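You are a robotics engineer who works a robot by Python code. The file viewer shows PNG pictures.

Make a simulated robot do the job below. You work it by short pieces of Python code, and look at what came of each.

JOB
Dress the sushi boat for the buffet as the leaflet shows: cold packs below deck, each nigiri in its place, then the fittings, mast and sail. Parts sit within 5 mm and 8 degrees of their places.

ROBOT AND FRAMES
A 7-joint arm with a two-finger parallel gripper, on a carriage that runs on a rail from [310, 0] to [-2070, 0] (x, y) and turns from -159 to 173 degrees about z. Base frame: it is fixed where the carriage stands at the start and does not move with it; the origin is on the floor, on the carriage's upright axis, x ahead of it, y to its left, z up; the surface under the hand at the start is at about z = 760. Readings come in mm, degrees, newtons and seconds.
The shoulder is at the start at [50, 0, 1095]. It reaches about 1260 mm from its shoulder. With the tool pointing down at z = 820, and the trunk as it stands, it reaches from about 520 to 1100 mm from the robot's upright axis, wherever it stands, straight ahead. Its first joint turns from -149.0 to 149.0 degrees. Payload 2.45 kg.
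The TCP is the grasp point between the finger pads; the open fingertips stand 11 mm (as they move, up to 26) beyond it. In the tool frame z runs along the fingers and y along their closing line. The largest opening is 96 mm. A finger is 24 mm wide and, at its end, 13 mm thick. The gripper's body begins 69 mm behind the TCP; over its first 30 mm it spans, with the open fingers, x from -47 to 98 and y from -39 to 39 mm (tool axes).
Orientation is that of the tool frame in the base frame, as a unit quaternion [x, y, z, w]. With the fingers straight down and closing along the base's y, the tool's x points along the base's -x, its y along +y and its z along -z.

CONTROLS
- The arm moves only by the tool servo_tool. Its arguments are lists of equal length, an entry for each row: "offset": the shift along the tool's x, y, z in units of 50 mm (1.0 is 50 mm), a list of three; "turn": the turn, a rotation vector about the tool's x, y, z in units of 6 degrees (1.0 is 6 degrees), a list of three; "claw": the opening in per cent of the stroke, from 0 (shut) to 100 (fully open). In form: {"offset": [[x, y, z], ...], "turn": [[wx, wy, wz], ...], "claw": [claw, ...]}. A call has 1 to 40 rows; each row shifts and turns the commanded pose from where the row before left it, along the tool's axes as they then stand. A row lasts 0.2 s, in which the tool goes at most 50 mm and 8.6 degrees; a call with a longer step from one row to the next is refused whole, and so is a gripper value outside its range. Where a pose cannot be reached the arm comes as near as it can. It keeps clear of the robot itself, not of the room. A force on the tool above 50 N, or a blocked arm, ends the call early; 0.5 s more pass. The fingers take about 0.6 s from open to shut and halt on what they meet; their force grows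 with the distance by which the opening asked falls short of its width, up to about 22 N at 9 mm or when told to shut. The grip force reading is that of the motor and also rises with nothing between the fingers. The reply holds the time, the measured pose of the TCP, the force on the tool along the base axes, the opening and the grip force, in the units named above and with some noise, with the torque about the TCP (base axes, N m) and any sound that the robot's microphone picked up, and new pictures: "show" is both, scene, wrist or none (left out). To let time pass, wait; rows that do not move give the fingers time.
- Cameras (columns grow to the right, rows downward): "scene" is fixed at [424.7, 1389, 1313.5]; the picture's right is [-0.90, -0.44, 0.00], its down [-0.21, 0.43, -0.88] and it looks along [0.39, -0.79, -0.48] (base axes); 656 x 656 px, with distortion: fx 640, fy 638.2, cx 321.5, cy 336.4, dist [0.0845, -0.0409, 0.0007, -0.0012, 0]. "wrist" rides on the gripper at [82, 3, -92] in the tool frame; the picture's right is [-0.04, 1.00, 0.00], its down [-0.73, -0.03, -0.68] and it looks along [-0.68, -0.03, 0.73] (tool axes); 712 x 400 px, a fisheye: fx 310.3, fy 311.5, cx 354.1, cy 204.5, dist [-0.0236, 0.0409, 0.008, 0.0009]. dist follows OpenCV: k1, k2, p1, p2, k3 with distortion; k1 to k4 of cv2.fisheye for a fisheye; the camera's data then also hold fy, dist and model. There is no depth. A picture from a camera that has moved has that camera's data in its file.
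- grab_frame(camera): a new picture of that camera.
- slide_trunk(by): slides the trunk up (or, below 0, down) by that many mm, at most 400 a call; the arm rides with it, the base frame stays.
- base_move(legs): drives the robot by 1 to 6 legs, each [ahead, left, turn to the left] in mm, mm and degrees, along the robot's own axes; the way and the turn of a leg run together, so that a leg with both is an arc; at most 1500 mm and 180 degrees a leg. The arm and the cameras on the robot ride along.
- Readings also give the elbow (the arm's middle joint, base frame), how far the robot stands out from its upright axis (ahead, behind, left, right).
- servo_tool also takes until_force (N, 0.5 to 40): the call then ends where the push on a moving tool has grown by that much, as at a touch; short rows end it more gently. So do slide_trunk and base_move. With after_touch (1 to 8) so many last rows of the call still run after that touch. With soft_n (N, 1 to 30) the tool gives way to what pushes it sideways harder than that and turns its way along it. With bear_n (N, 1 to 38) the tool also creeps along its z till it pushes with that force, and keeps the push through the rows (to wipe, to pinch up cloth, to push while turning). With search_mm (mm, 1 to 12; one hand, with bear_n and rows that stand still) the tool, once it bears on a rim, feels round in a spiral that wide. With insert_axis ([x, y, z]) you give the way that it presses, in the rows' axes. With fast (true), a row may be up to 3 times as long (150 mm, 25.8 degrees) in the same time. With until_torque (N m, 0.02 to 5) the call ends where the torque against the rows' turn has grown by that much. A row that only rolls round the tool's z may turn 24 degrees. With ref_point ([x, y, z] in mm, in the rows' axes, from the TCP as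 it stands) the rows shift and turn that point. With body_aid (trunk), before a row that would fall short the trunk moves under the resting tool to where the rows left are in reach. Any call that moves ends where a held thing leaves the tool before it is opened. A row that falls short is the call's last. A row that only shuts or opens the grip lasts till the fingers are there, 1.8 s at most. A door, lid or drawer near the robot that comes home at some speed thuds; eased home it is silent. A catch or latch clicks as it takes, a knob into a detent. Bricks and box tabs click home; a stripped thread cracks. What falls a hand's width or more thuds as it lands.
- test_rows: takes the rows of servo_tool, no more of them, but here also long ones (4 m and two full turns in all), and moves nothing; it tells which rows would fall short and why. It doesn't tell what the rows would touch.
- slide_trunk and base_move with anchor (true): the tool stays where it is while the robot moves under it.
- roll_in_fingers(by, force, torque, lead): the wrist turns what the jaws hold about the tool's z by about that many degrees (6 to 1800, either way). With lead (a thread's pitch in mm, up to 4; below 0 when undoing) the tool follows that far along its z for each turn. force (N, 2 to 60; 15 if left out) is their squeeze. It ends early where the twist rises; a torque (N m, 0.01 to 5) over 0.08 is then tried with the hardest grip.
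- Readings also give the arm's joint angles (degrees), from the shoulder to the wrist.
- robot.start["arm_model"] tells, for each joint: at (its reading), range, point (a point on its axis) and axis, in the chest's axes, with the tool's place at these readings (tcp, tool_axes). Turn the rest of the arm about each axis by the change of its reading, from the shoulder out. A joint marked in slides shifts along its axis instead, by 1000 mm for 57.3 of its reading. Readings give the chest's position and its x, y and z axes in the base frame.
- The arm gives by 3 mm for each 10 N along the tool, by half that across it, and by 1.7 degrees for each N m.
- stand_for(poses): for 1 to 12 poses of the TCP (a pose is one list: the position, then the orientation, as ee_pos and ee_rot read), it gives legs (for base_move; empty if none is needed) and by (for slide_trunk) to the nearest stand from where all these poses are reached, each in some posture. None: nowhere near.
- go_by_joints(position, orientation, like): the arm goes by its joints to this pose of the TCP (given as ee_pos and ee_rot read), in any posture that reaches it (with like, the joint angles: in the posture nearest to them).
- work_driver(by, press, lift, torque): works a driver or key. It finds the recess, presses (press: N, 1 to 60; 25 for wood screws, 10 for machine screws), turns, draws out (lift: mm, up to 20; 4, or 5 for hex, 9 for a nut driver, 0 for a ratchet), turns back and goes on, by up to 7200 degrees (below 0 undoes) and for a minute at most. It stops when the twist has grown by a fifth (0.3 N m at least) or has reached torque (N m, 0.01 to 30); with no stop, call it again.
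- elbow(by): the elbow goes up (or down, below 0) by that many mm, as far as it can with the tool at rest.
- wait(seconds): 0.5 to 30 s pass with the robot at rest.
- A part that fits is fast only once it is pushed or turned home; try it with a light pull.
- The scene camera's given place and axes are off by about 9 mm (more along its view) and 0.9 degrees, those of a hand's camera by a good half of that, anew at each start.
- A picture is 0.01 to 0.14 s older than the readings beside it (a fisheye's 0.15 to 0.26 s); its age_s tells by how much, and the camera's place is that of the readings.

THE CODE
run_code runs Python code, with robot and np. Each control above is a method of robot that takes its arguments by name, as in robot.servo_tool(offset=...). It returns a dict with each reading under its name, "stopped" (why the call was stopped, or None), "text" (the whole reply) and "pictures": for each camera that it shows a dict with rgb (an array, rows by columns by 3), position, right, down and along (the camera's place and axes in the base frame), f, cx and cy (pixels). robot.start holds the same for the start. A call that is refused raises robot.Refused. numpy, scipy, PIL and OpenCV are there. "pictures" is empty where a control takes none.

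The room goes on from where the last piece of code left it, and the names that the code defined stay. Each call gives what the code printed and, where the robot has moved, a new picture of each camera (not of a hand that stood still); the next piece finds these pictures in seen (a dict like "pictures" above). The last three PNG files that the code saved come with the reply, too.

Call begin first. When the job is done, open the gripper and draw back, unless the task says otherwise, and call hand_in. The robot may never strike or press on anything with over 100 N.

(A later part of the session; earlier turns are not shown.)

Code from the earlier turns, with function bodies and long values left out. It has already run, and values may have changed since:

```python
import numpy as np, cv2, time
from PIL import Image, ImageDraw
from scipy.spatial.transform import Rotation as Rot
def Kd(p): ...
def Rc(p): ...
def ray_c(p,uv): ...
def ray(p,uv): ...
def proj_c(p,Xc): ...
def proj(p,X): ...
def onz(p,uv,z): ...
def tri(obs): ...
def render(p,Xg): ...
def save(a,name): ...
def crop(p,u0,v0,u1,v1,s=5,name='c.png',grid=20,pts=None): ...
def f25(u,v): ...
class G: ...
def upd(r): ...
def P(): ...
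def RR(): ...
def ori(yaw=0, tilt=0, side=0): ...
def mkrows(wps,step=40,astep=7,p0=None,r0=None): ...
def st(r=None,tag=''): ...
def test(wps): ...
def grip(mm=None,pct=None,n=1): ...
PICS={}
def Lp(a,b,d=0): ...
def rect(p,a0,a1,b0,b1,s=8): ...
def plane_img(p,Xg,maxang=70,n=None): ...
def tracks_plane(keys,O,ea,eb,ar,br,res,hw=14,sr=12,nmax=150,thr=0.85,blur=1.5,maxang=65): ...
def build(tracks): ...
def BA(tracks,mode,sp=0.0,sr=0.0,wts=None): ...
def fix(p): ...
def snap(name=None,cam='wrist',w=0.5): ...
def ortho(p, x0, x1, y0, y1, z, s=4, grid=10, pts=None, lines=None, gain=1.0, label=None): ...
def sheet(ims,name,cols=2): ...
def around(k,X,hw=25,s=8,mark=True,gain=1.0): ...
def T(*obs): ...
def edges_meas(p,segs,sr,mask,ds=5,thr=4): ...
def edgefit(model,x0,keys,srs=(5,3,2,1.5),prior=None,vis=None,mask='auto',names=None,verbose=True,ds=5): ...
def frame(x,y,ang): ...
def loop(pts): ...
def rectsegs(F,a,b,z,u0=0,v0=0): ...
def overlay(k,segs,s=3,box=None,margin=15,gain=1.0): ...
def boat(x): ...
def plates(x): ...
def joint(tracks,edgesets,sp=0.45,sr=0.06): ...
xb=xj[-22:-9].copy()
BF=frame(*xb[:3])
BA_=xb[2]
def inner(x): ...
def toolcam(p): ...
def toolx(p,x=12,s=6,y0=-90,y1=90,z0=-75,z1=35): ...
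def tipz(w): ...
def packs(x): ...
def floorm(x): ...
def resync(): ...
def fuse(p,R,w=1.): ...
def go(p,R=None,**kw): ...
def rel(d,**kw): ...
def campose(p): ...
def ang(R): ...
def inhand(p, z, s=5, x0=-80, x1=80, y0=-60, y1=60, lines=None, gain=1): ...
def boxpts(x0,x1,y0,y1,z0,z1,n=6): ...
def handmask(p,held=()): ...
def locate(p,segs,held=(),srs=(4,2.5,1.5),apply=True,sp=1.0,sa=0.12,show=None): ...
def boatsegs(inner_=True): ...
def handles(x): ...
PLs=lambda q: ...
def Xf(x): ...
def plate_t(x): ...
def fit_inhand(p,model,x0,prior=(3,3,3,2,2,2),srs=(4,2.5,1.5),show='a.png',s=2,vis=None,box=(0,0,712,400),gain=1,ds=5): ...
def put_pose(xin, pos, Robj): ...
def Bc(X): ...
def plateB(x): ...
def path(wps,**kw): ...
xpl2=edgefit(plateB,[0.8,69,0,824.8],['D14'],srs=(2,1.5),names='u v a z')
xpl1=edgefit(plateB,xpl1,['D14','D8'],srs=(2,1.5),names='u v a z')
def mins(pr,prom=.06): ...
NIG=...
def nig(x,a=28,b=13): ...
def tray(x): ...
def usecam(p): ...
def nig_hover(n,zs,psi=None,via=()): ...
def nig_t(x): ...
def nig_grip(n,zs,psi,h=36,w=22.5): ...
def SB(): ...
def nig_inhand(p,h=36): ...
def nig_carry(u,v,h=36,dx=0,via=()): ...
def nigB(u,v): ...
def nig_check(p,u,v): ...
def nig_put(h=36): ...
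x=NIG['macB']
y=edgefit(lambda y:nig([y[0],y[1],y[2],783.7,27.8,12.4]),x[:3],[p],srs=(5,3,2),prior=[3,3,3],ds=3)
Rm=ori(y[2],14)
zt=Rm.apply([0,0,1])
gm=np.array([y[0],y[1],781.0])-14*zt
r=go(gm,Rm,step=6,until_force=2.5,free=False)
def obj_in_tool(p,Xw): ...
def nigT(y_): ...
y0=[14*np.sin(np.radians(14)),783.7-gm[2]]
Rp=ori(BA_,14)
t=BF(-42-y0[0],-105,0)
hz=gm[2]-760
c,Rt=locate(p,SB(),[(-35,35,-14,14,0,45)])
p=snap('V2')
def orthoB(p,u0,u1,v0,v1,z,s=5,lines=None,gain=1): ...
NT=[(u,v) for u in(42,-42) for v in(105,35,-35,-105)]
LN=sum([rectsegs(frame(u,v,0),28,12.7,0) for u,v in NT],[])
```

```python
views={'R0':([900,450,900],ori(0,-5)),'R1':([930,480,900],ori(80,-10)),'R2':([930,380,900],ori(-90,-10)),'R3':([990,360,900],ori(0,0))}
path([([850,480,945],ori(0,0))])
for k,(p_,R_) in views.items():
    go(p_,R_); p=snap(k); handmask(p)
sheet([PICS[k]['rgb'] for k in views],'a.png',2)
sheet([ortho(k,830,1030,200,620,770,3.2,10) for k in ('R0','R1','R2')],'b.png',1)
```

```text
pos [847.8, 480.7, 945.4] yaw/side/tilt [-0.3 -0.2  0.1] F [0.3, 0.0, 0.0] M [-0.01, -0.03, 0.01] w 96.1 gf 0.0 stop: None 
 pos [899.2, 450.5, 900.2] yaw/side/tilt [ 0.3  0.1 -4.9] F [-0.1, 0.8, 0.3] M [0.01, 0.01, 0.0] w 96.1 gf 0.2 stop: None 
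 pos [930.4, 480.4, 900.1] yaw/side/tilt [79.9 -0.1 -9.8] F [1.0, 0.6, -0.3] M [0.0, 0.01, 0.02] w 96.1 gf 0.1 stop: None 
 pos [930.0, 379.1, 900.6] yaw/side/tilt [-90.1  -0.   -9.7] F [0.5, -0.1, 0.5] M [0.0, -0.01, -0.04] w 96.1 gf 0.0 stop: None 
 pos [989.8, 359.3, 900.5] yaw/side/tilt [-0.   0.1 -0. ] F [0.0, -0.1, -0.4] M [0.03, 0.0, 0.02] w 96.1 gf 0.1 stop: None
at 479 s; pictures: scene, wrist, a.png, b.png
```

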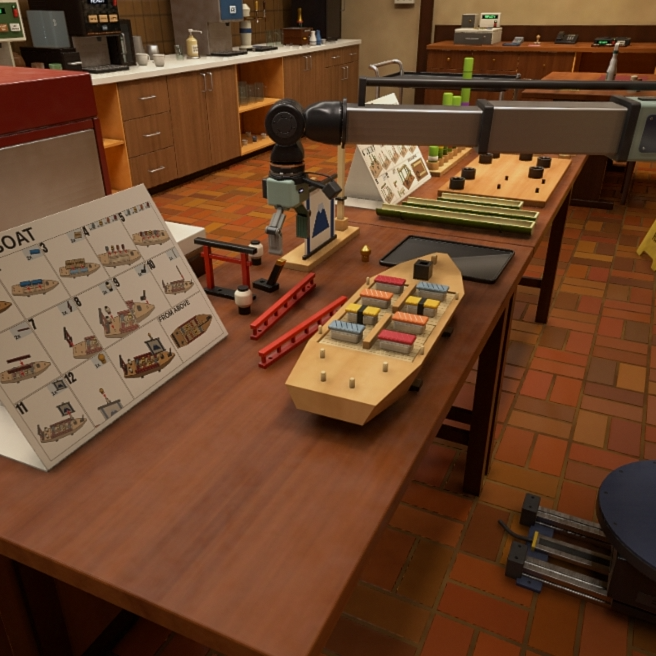

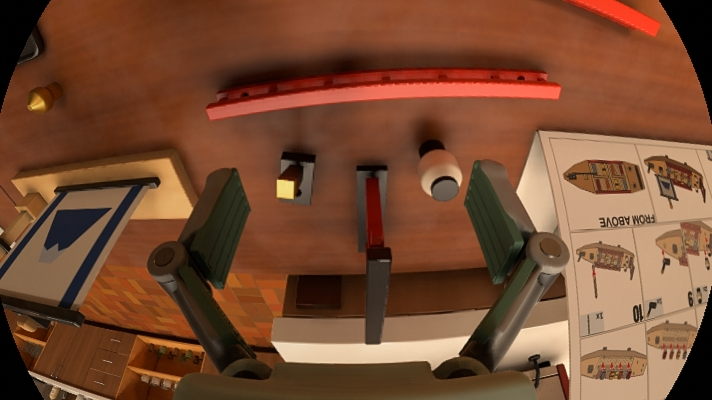

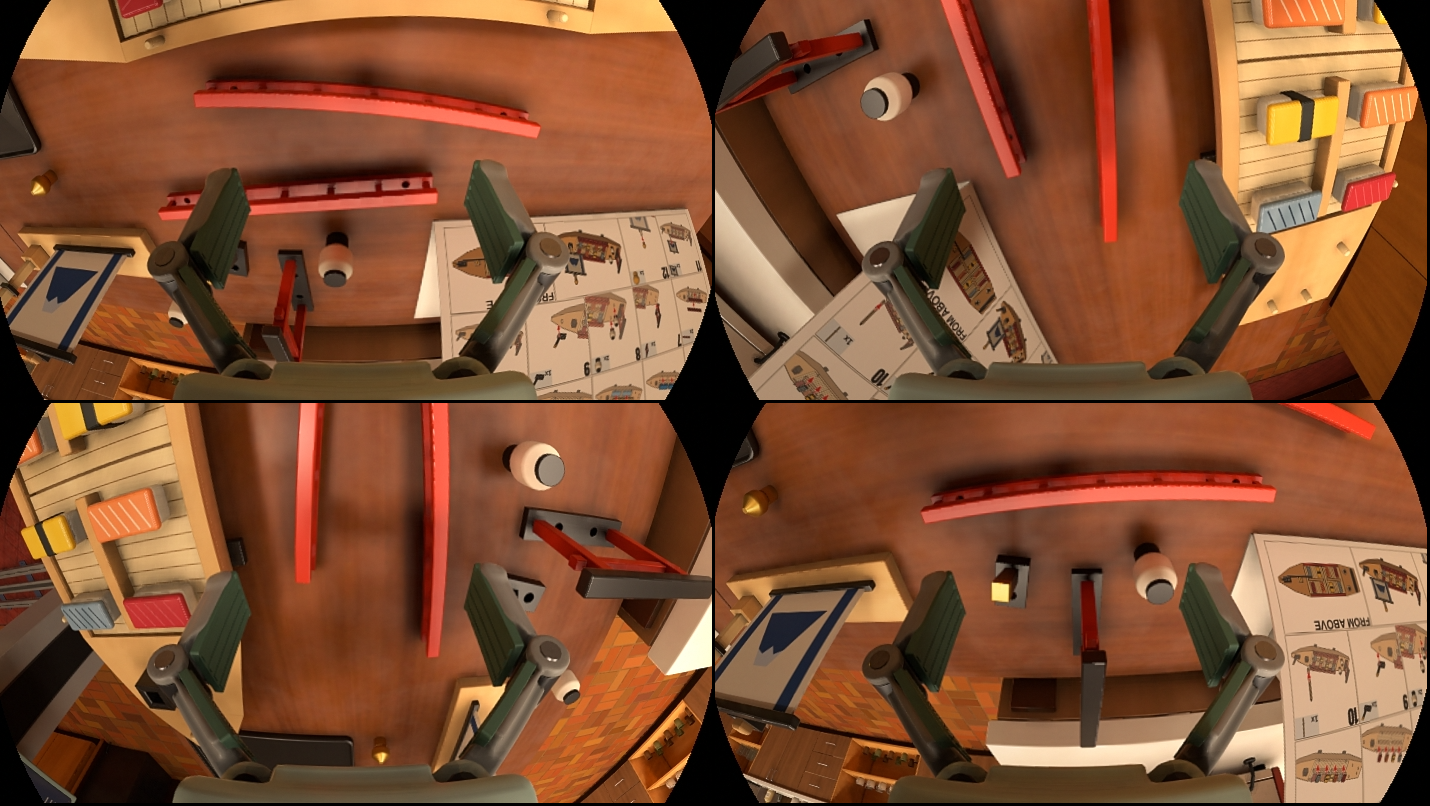

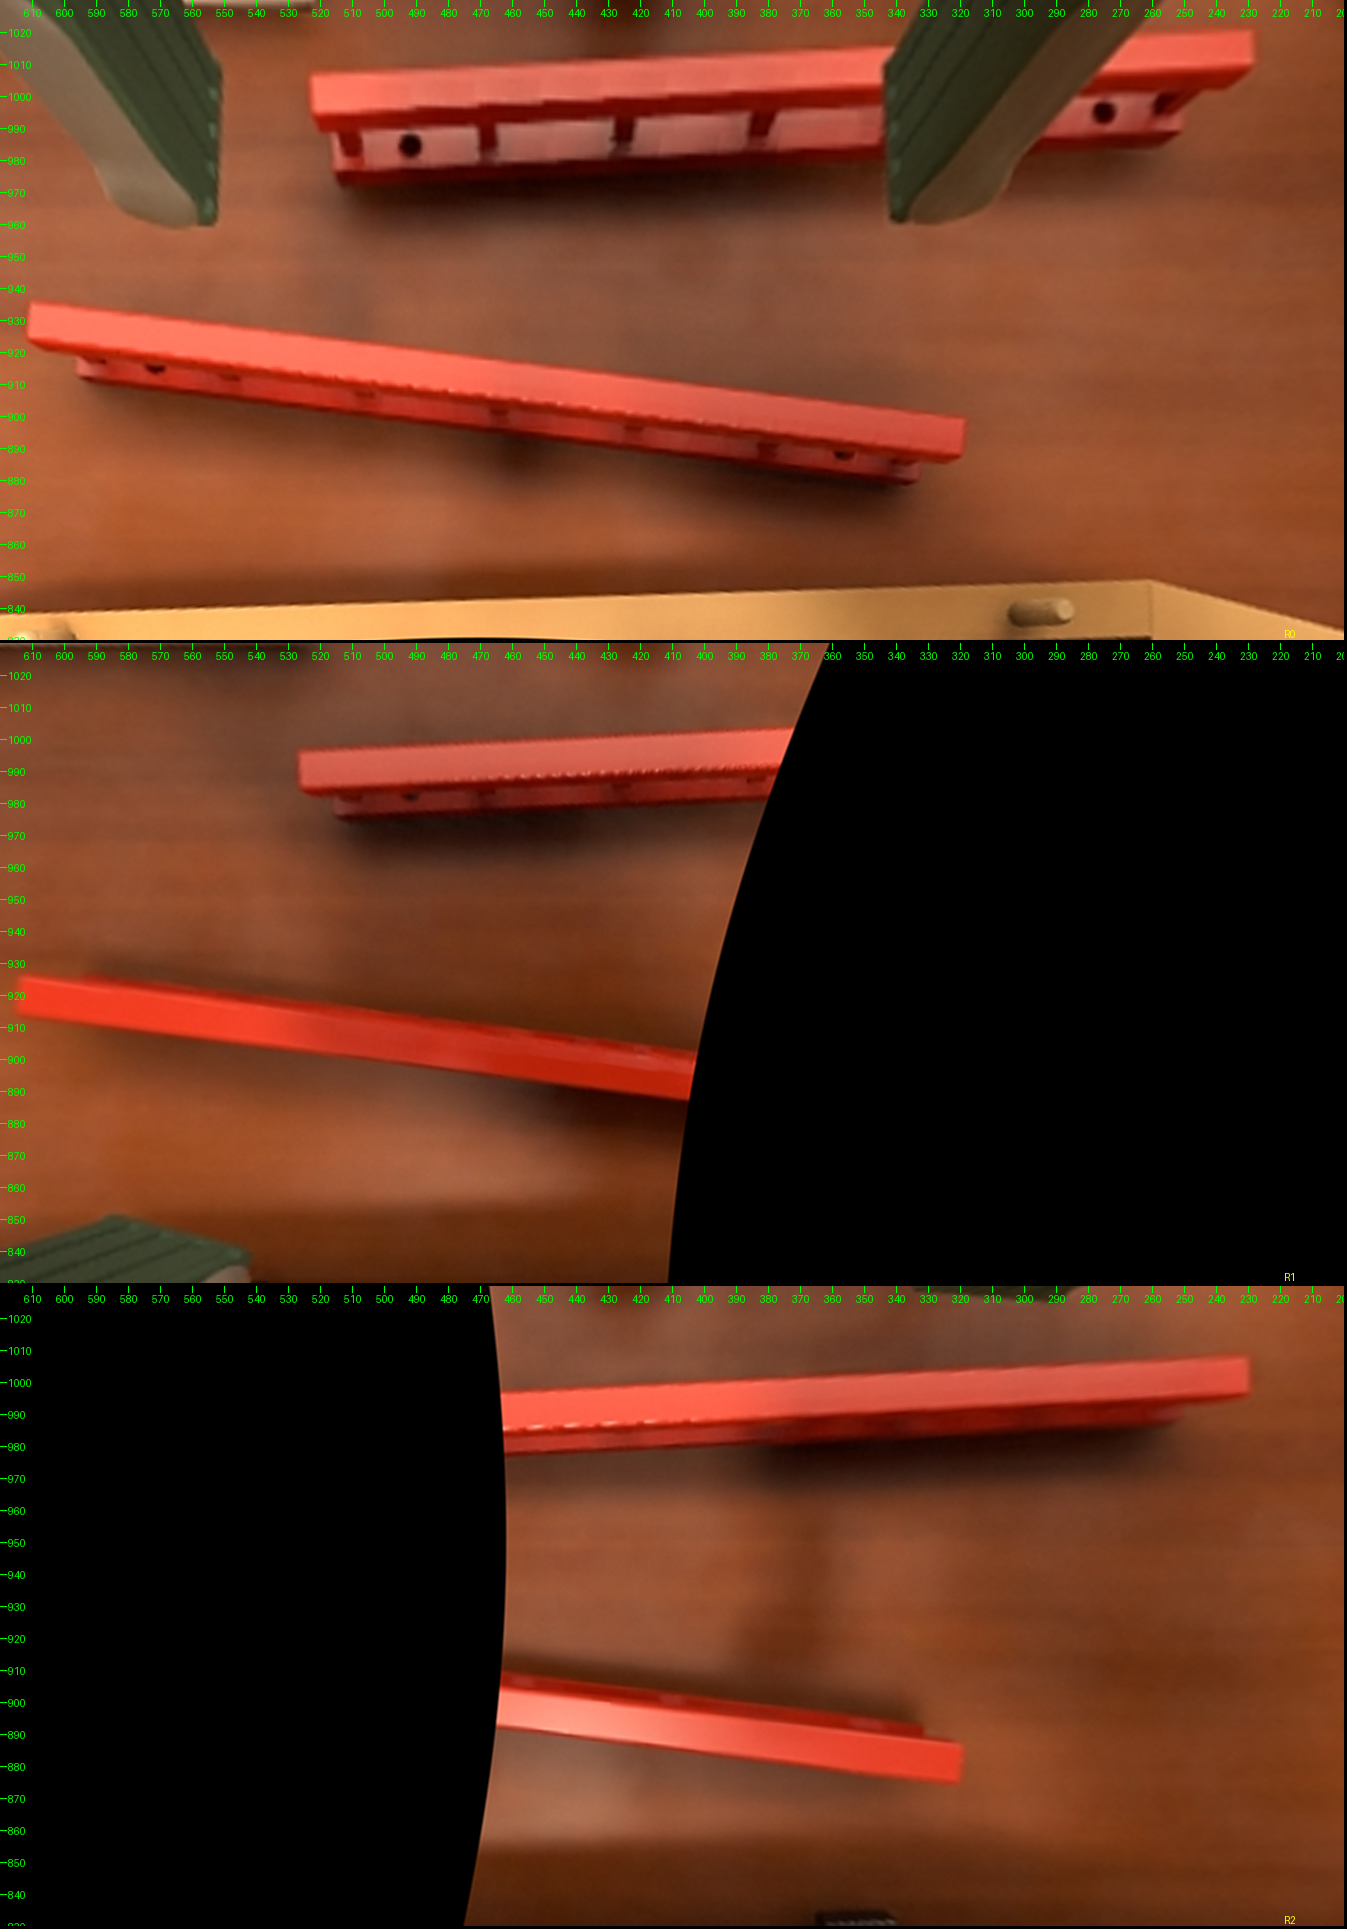

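```python
def rails(x):
    return rectsegs(frame(*x[0:3]),x[6],x[7],x[8])+rectsegs(frame(*x[3:6]),x[6],x[7],x[8])
RK=['R0','R1','R2','R3','N0','A7','A9']
xr=edgefit(rails,[903,464,82.9,990.5,383,92.6,135,5.5,788],RK,srs=(4,3,2,1.5),names='x y a x2 y2 a2 hl hw z')
sheet([overlay(k,rails(xr),3) for k in ('R0','R3','R2')],'a.png',1)
def circ(c,r,n=12):
    t=np.linspace(0,2*np.pi,n+1); q=np.array(c)+r*np.c_[np.cos(t),np.sin(t),0*t]; return [(q[i],q[i+1]) for i in range(n)]
PEG={'rFA':(85.5,110),'rFF':(85.5,-110),'rNA':(-85.5,110),'rNF':(-85.5,-110),'lF':(50,182),'lN':(-50,182),'tF':(22,243),'tN':(-22,243),'bow':(0,-266)}
ims=[]
for n,ks_ in [('rFA',['A6','A10','D13','D14']),('rNA',['A6','D13','n5','A7']),('rFF',['A10','D7','D14','V1']),('rNF',['A8','D7','n7','V1'])]:
    u,v=PEG[n]
    for k in ks_: ims.append(orthoB(k,int(u)-18,int(u)+18,v-18,v+18,842,10,circ((u,v,0),3)))
sheet(ims,'b.png',4)
```

```text
fit {'x': 902.86, 'y': 463.6, 'a': 82.47, 'x2': 990.17, 'y2': 382.7, 'a2': 92.96, 'hl': 133.32, 'hw': 5.42, 'z': 791.94} | res [(89, 0.34), (67, 0.41), (67, 1.34), (65, 0.68), (89, 0.94), (69, 0.29), (74, 0.29)]
at 479 s; pictures: b.png
```

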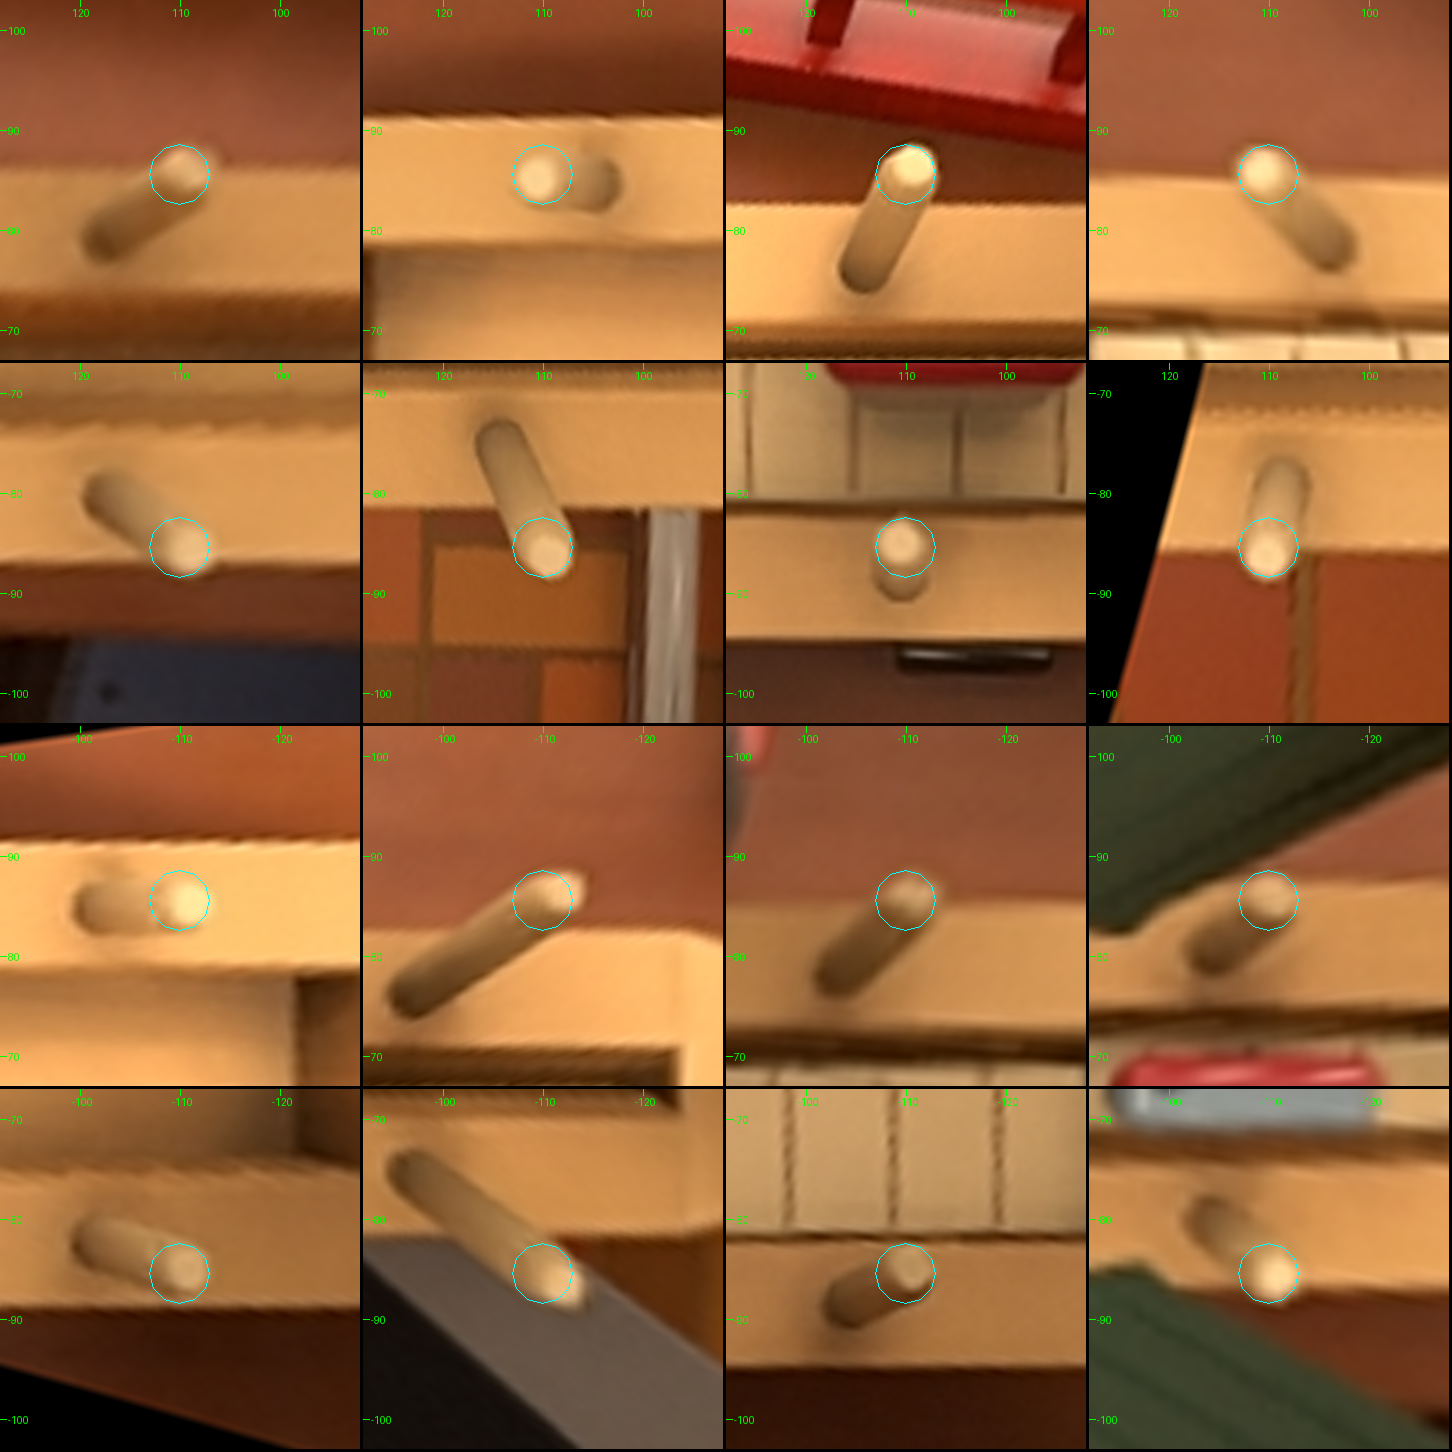

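```python
for k in ('R0','R1','R2','N0'): locate(PICS[k],SB(),apply=False)
RK=['R0','R1','R2','N0','A7','A9','A8','V2']
xr=edgefit(rails,xr,RK,srs=(3,2,1.5),names='x y a x2 y2 a2 hl hw z')
def orthoF(p,q,a0,a1,b0,b1,z,s=5,lines=None,gain=1):
    # frame q=(x,y,ang); picture right = +a, up = +b
    if isinstance(p,str): lab=p; p=PICS[p]
    else: lab=''
    aa,bb=np.meshgrid(a0+(np.arange(int((a1-a0)*s))+.5)/s,b1-(np.arange(int((b1-b0)*s))+.5)/s)
    c,s_=np.cos(np.radians(q[2])),np.sin(np.radians(q[2]))
    a=render(p,np.stack([q[0]+c*aa-s_*bb,q[1]+s_*aa+c*bb,np.full_like(aa,z)],-1)); a=(255*(a/255.)**(1/gain)).astype(np.uint8)
    im=Image.fromarray(a); d=ImageDraw.Draw(im)
    for x in range(int(np.ceil(a0/10))*10,a1,10): d.line([(x-a0)*s,0,(x-a0)*s,6],fill=(0,255,0)); d.text(((x-a0)*s-8,7),str(x),fill=(0,255,0))
    for y in range(int(np.ceil(b0/10))*10,b1,10): d.line([0,(b1-y)*s,6,(b1-y)*s],fill=(0,255,0)); d.text((8,(b1-y)*s-5),str(y),fill=(0,255,0))
    for L in (lines or []): d.line([((q_[0]-a0)*s-.5,(b1-q_[1])*s-.5) for q_ in L],fill=(0,255,255))
    d.text((im.width-40,im.height-12),lab,fill=(255,255,0))
    return im
HL=circ((110,0,0),3.8)+circ((-110,0,0),3.8)
sheet([orthoF(k,q,-145,145,-14,18,768,6,HL,1.3) for q,k in [(xr[0:3],'R0'),(xr[0:3],'A8'),(xr[0:3],'H6'),(xr[0:3],'D13'),(xr[3:6],'R0'),(xr[3:6],'R3'),(xr[3:6],'N0'),(xr[3:6],'D13')]],'a.png',1)
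sheet([orthoF(k,q,-145,145,-14,18,xr[8],6,rectsegs(frame(0,0,0),xr[6],xr[7],0),1.3) for q,k in [(xr[0:3],'R0'),(xr[0:3],'R1'),(xr[0:3],'R2'),(xr[3:6],'R0'),(xr[3:6],'R1'),(xr[3:6],'R2')]],'b.png',1)
```

```text
locate n 85 res 0.12 corr [-0.46, -0.15, 0.36, -0.01, 0.01, 0.01] true-cmd [-89.79, 90.25, -0.16] [0.09, 4.81, 0.28]
locate n 248 res 0.16 corr [1.67, -1.01, 0.38, 0.1, 0.11, 0.05] true-cmd [-58.54, 119.21, -1.04] [-6.87, 8.29, 79.72]
locate n 249 res 0.21 corr [2.56, 0.33, -0.34, -0.14, 0.08, -0.02] true-cmd [-58.6, 21.06, -0.78] [7.56, 7.65, -89.69]
locate n 92 res 0.2 corr [-0.11, 0.05, -0.94, -0.04, -0.03, 0.04] true-cmd [-89.07, -109.79, 19.39] [0.1, 9.83, -0.25]
fit {'x': 904.03, 'y': 463.84, 'a': 82.83, 'x2': 991.92, 'y2': 382.39, 'a2': 92.83, 'hl': 134.5, 'hw': 5.35, 'z': 789.54} | res [(89, 0.18), (67, 0.39), (70, 0.17), (89, 0.1), (71, 0.26), (74, 0.2), (92, 0.24), (73, 0.14)]
at 479 s; pictures: a.png, b.png
```

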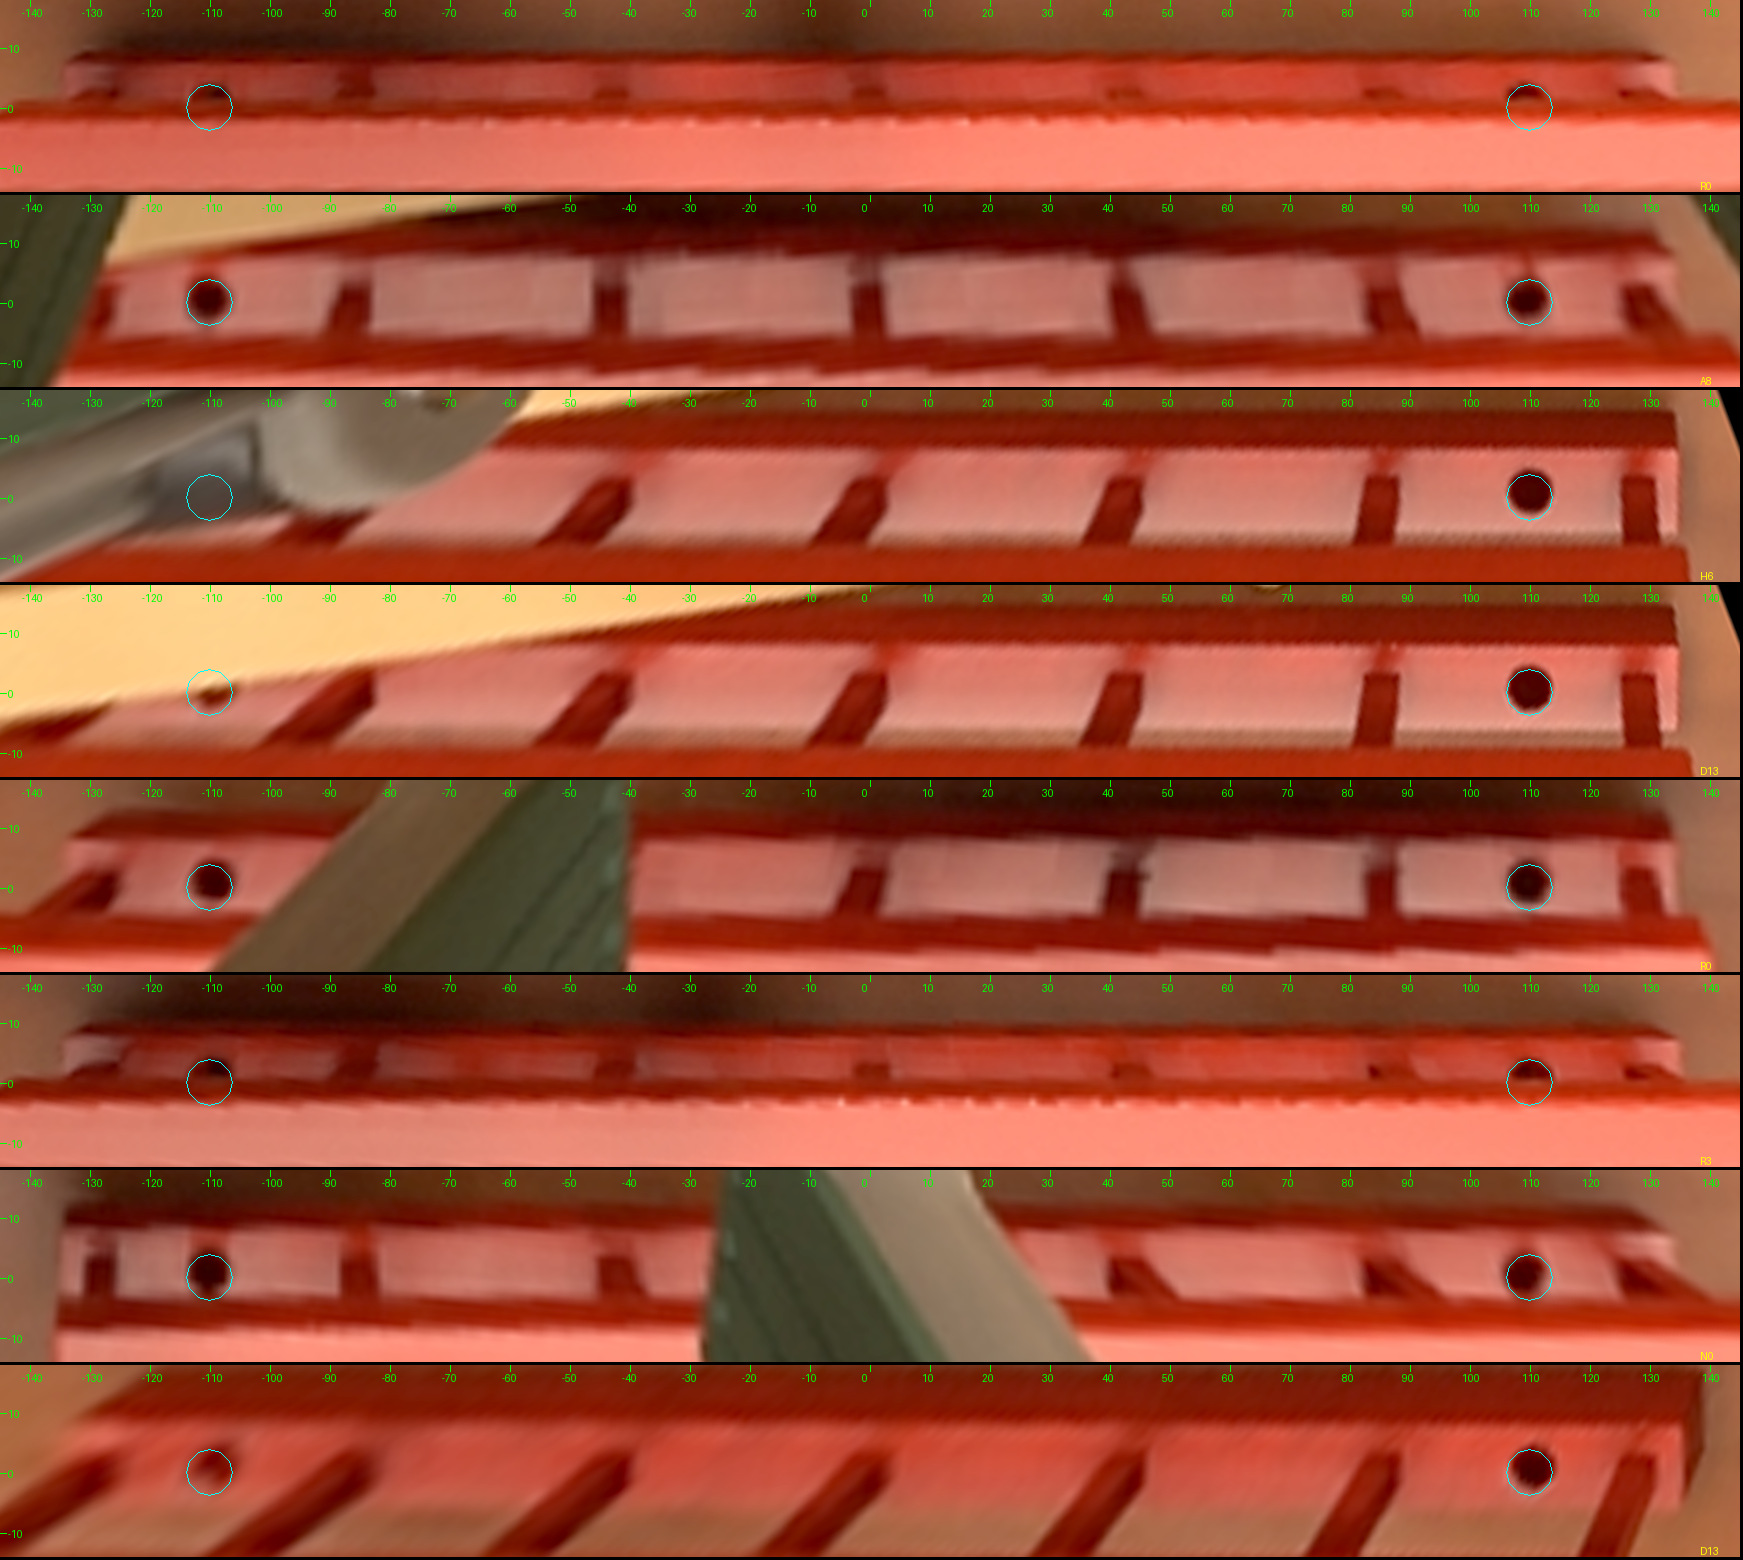

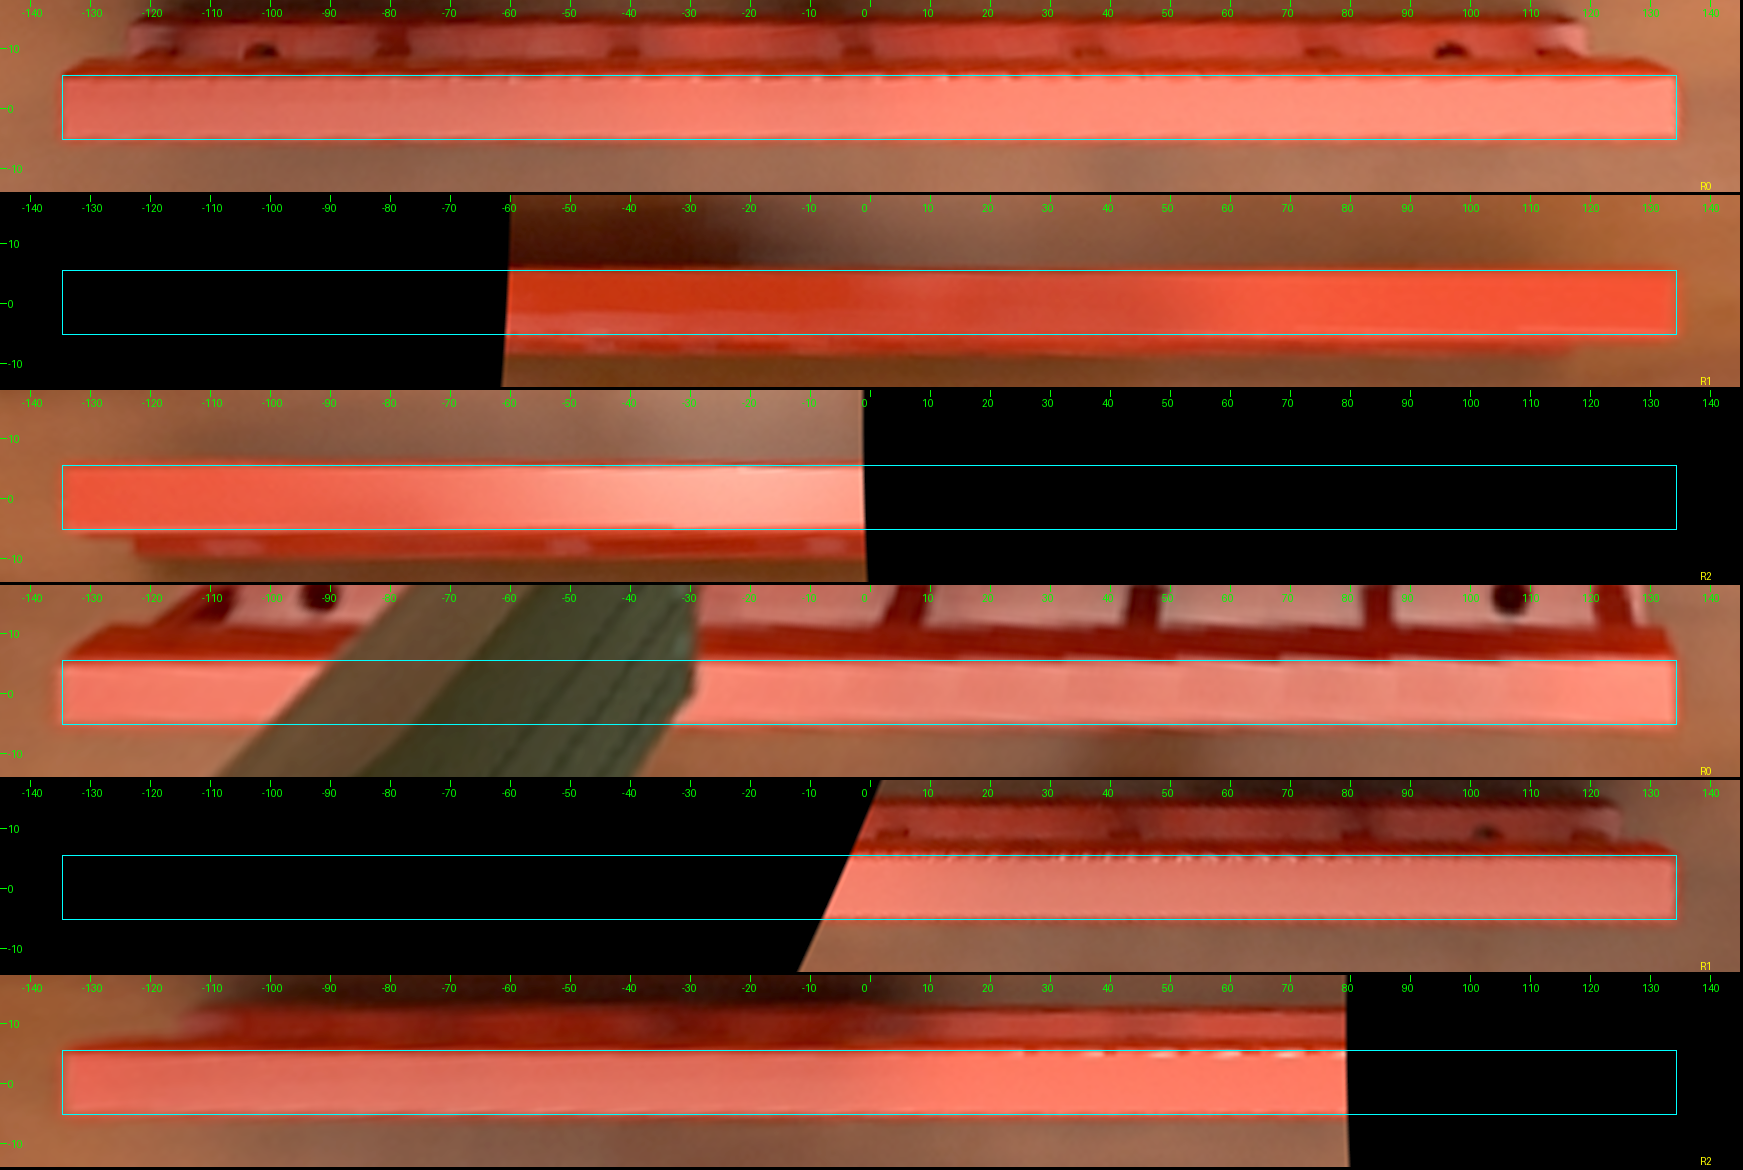

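```python
RL1=xr[0:3].copy(); RL2=xr[3:6].copy()
def railsegs(q): return rectsegs(frame(*q),134.5,5.4,789.5)
G.claw=34/96*100
path([([904,440,900],ori(40,0)),([RL1[0],RL1[1],880],ori(RL1[2])),([RL1[0],RL1[1],825],None)],step=25)
p=snap('r1a'); locate(p,railsegs(RL1)+railsegs(RL2)+[s_ for s_ in boatsegs(False)][4:7],show='a.png')
```

```text
pos [904.4, 464.5, 824.7] yaw/side/tilt [82.7 -0.2 -0.1] F [-0.3, 0.7, 0.3] M [0.01, 0.0, -0.01] w 33.6 gf 0.0 stop: None 
locate n 87 res 0.19 corr [1.22, -0.58, 0.41, -0.07, -0.02, 0.08] true-cmd [0.97, -1.77, -0.44] [-0.04, 0.01, 0.13]
at 483 s; pictures: scene, wrist, a.png
```

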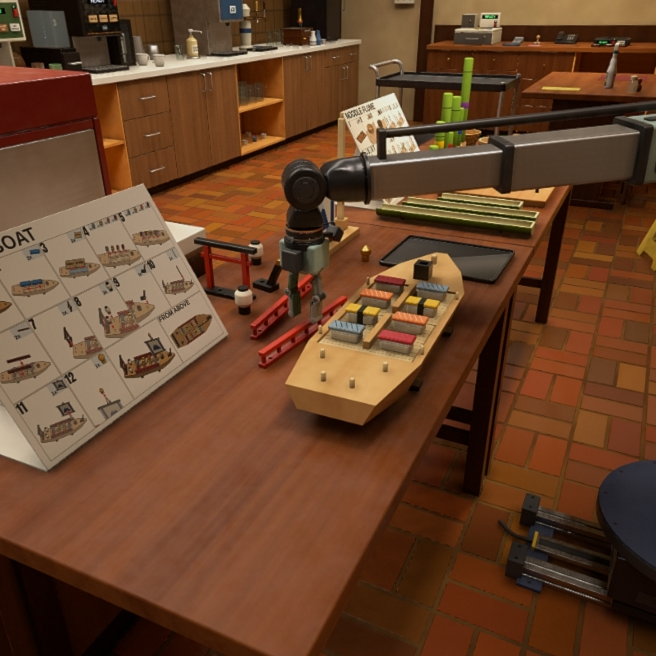

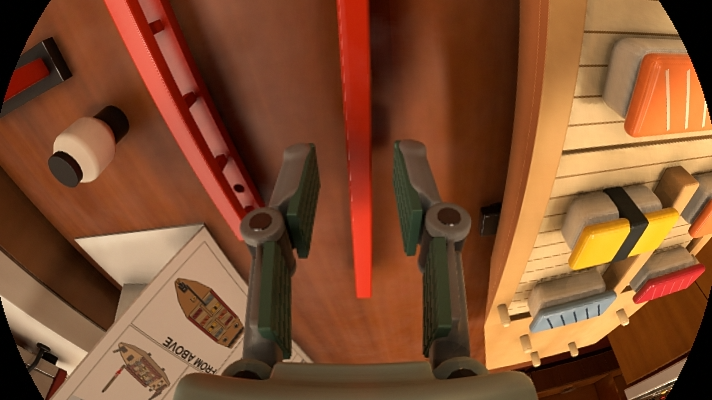

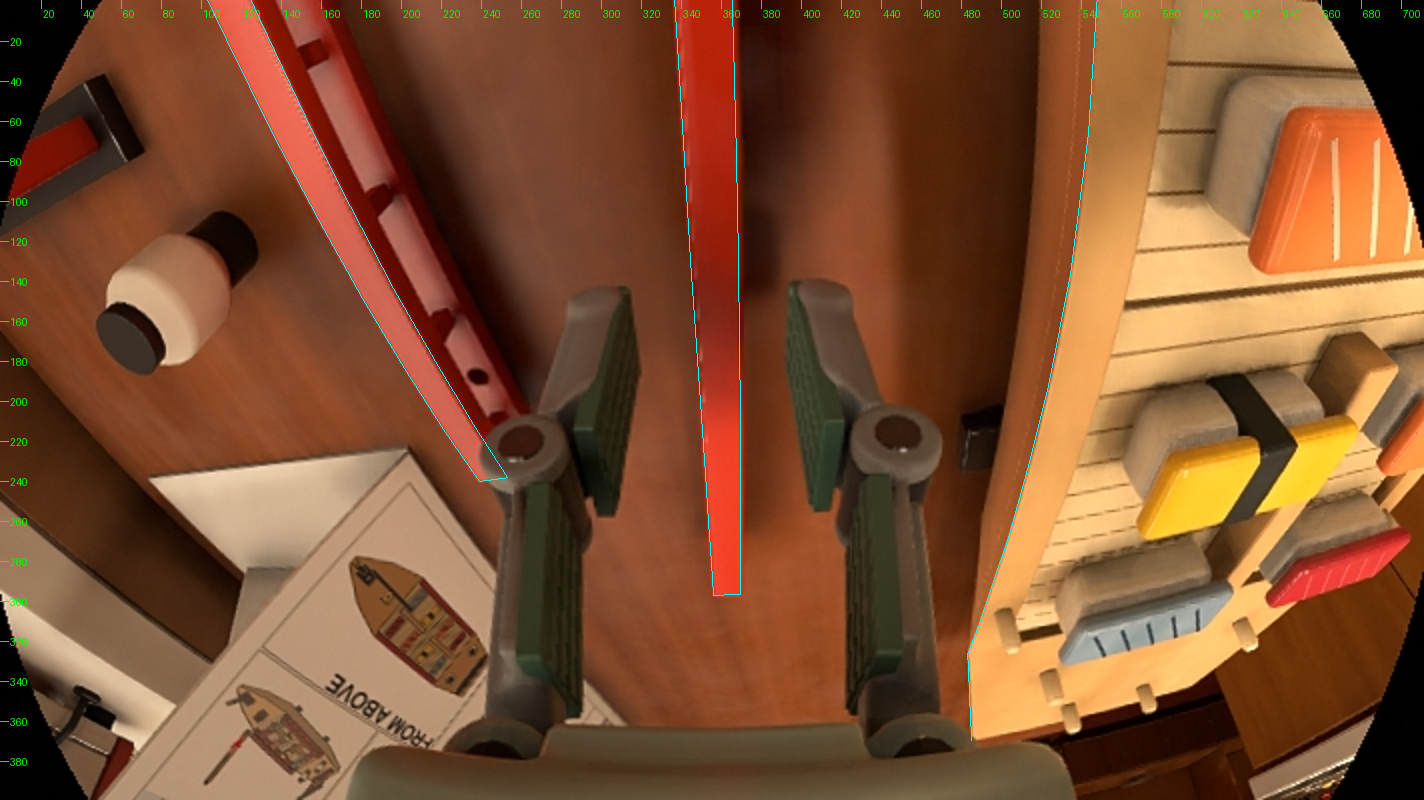

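```python
def railholes(q): 
    F=frame(*q); return circ(F(110,0,768),3.6,8)+circ(F(-110,0,768),3.6,8)
def PG(): 
    F1=frame(*BF(xpl1[0],xpl1[1],0)[:2],BA_+xpl1[2]); F2=frame(*BF(xpl2[0],xpl2[1],0)[:2],BA_+xpl2[2])
    return [(F1(10,69.1,824.75),F1(70,69.1,824.75)),(F2(10,-69.1,824.75),F2(70,-69.1,824.75))]
SR=railsegs(RL1)+railsegs(RL2)+railholes(RL2)+PG()+boatsegs(False)[4:7]
locate(PICS['r1a'],SR)
go([RL1[0],RL1[1],797.5],ori(RL1[2]),step=6,until_force=3,free=False)
p=snap('r1b'); c,Rt=locate(p,SR)
print('rail in tool',Rt.inv().apply(np.r_[RL1[:2],789.5]-c))
grip(16); grip(0)
p=snap('r1c'); c,Rt=locate(p,SR,show='a.png'); st()
print('rail in tool',Rt.inv().apply(np.r_[RL1[:2],789.5]-c))
```

```text
locate n 140 res 0.16 corr [-0.04, 0.51, -0.0, 0.04, -0.06, 0.01] true-cmd [-0.04, 0.51, -0.0] [0.04, -0.06, 0.01]
 pos [904.6, 464.4, 797.5] yaw/side/tilt [82.7 -0.2 -0.1] F [0.0, -0.4, 0.1] M [-0.03, 0.02, 0.02] w 33.6 gf 0.1 stop: None 
locate n 138 res 0.33 corr [1.25, -0.32, -0.8, -0.03, 0.14, -0.03] true-cmd [-0.07, 0.78, -0.01] [-0.1, -0.02, -0.09]
rail in tool [ 0.7 -0.2  8. ]
grip pos [904.5, 464.4, 797.3] yaw/side/tilt [82.7 -0.2 -0.1] F [0.2, 0.6, 0.3] M [0.02, 0.03, -0.02] w 15.8 gf 0.0 stop: None 
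grip pos [904.5, 464.4, 797.3] yaw/side/tilt [82.7 -0.2 -0.1] F [-0.5, 0.4, 0.0] M [0.0, 0.0, -0.01] w 11.7 gf 22.3 stop: None 
locate n 126 res 0.32 corr [1.12, -0.1, -0.87, -0.05, 0.07, -0.02] true-cmd [-0.14, 0.22, -0.07] [-0.02, -0.06, 0.01]
 pos [904.5, 464.4, 797.3] yaw/side/tilt [82.7 -0.2 -0.1] F [0.6, 0.3, 0.0] M [-0.04, 0.02, -0.04] w 11.7 gf 22.5 stop: None 
rail in tool [ 0.9 -0.3  7.9]
at 487 s; pictures: scene, wrist, a.png
```

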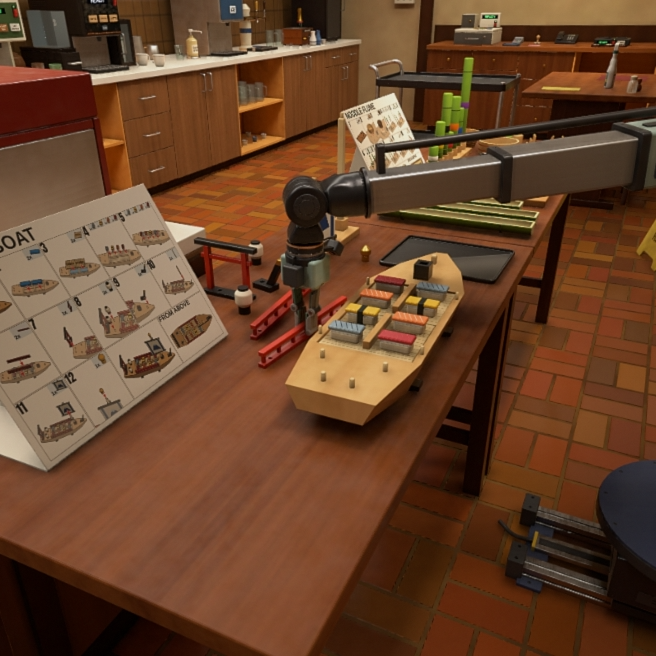

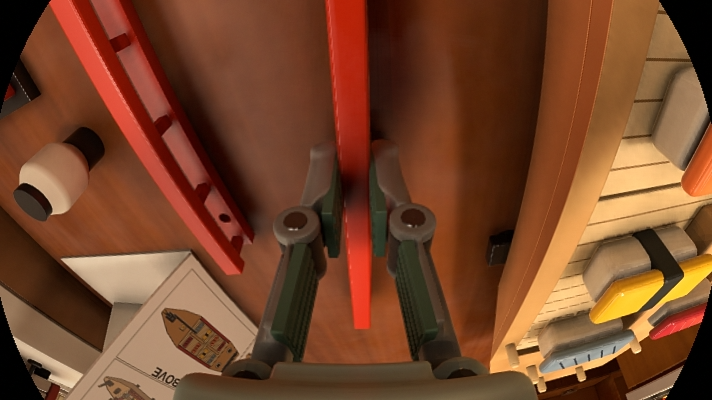

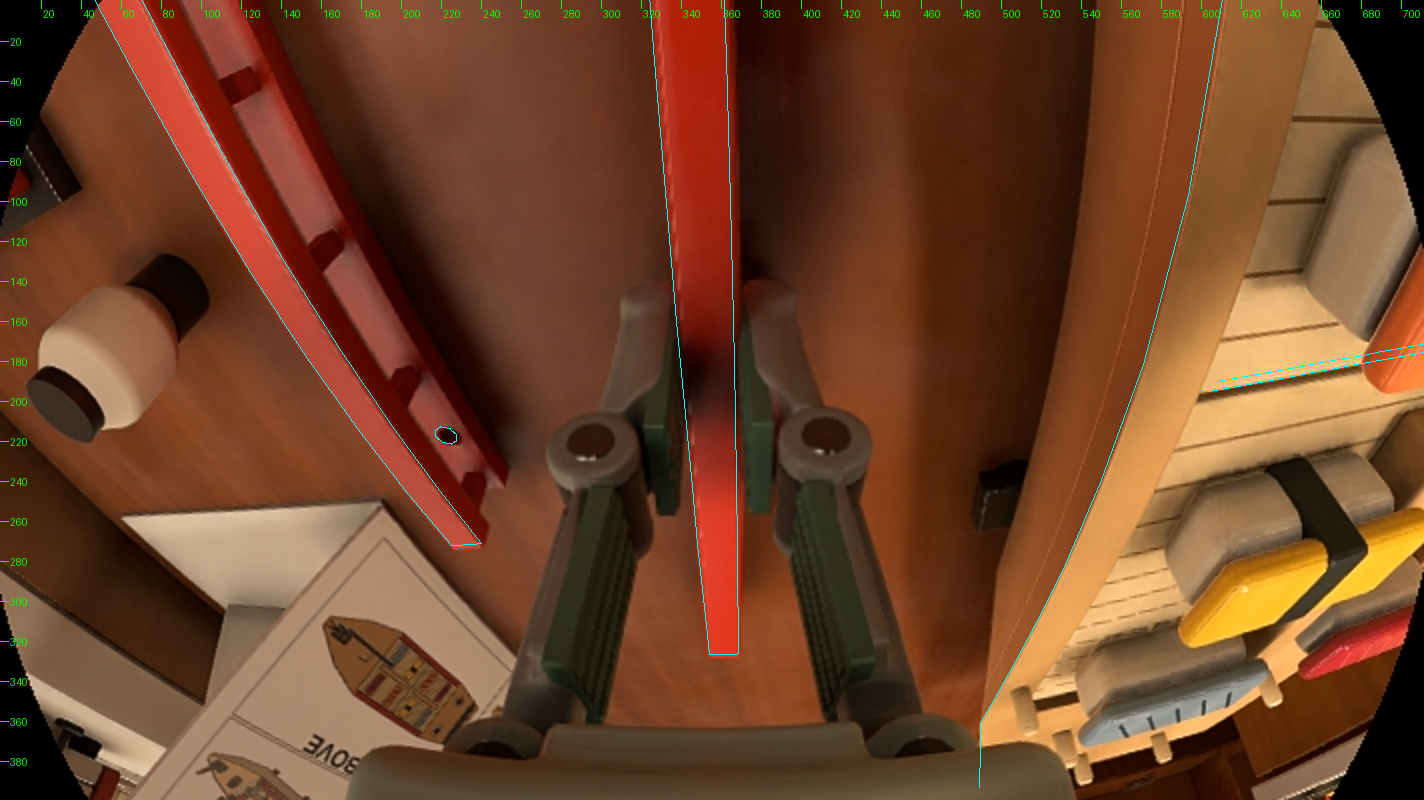

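```python
rel([0,0,30],step=10); p=snap('r1d')
RAILH=[(-136,136,-7.5,7.5,7,38)]
Rr=ori(BA_+90)
def rail_t(y):
    F=Xf(np.r_[0.1,y[0],y[1],0,y[2],y[3]]); return [(F(-134,5.9,1),F(134,5.9,1)),(F(-134,-5.9,1),F(134,-5.9,1)),(F(-134.6,-5,0),F(-134.6,5,0))]
for k in('r1c','r1d'): fit_inhand(PICS[k],rail_t,[0,8,0,0],prior=[1,.05,1,1],show=None,srs=(2,1.5),ds=2)
xin=np.array([0.1,0.2,37.5,0,0,0])
def over(u,v,z,R,xin_=None):
    return put_pose(xin if xin_ is None else xin_,BF(u,v,z),R)
q,Rq=over(85.3,0,860,Rr)
path([([G.cp[0],G.cp[1],930],None),([q[0],q[1],930],Rq),(q,Rq)],step=25)
SB2=boatsegs(False)+rectsegs(frame(*BF(xpl1[0],xpl1[1],0)[:2],BA_+xpl1[2]),5.6,54.8,839.1)+rectsegs(frame(*BF(xpl2[0],xpl2[1],0)[:2],BA_+xpl2[2]),5.6,54.8,839.1)
p=snap('r1e'); c,Rt=locate(p,SB2,RAILH); print(Bc(c+Rt.apply(xin[:3])))
q,Rq=over(85.3,0,847,Rr); go(q,Rq,step=4,until_force=2,free=False)
p=snap('r1f'); c,Rt=locate(p,SB2,RAILH,show='a.png'); 
def holes_now(c,Rt,hs=((110,0,0),(-110,0,0))):
    F=Xf(xin); return np.array([Bc(c+Rt.apply(F(*h))) for h in hs])
print(holes_now(c,Rt))
```

```text
pos [902.6, 463.8, 826.4] yaw/side/tilt [82.7 -0.2 -0.1] F [-0.1, -0.5, 0.0] M [0.02, 0.01, 0.04] w 11.7 gf 21.9 stop: None 
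fit [-0.04, 8.0, -0.51, -0.03] | res [(29, 0.23)]
fit [-0.02, 8.0, -0.52, -0.02] | res [(29, 0.2)]
 pos [830.3, 450.7, 897.5] yaw/side/tilt [91.6  0.5  0.2] F [-0.3, 0.3, -0.7] M [0.04, 0.0, -0.01] w 11.7 gf 21.9 stop: None 
locate n 140 res 0.21 corr [2.74, -0.2, -0.69, -0.03, 0.01, -0.0] true-cmd [2.04, -1.25, -0.0] [-0.04, 0.19, -0.07]
[ 85.9  -1.6 860. ]
 pos [829.4, 453.0, 884.2] yaw/side/tilt [91.8 -0.1 -0.1] F [0.0, -0.6, -0.7] M [0.03, -0.01, 0.0] w 11.7 gf 22.0 stop: None 
locate n 135 res 0.18 corr [1.07, -2.19, -0.63, 0.04, 0.09, 0.16] true-cmd [0.17, 0.7, 0.12] [-0.12, -0.17, 0.25]
[[  86.1 -109.4  847.4]
 [  85.1  110.6  846.9]]
at 493 s; pictures: scene, wrist, a.png
```

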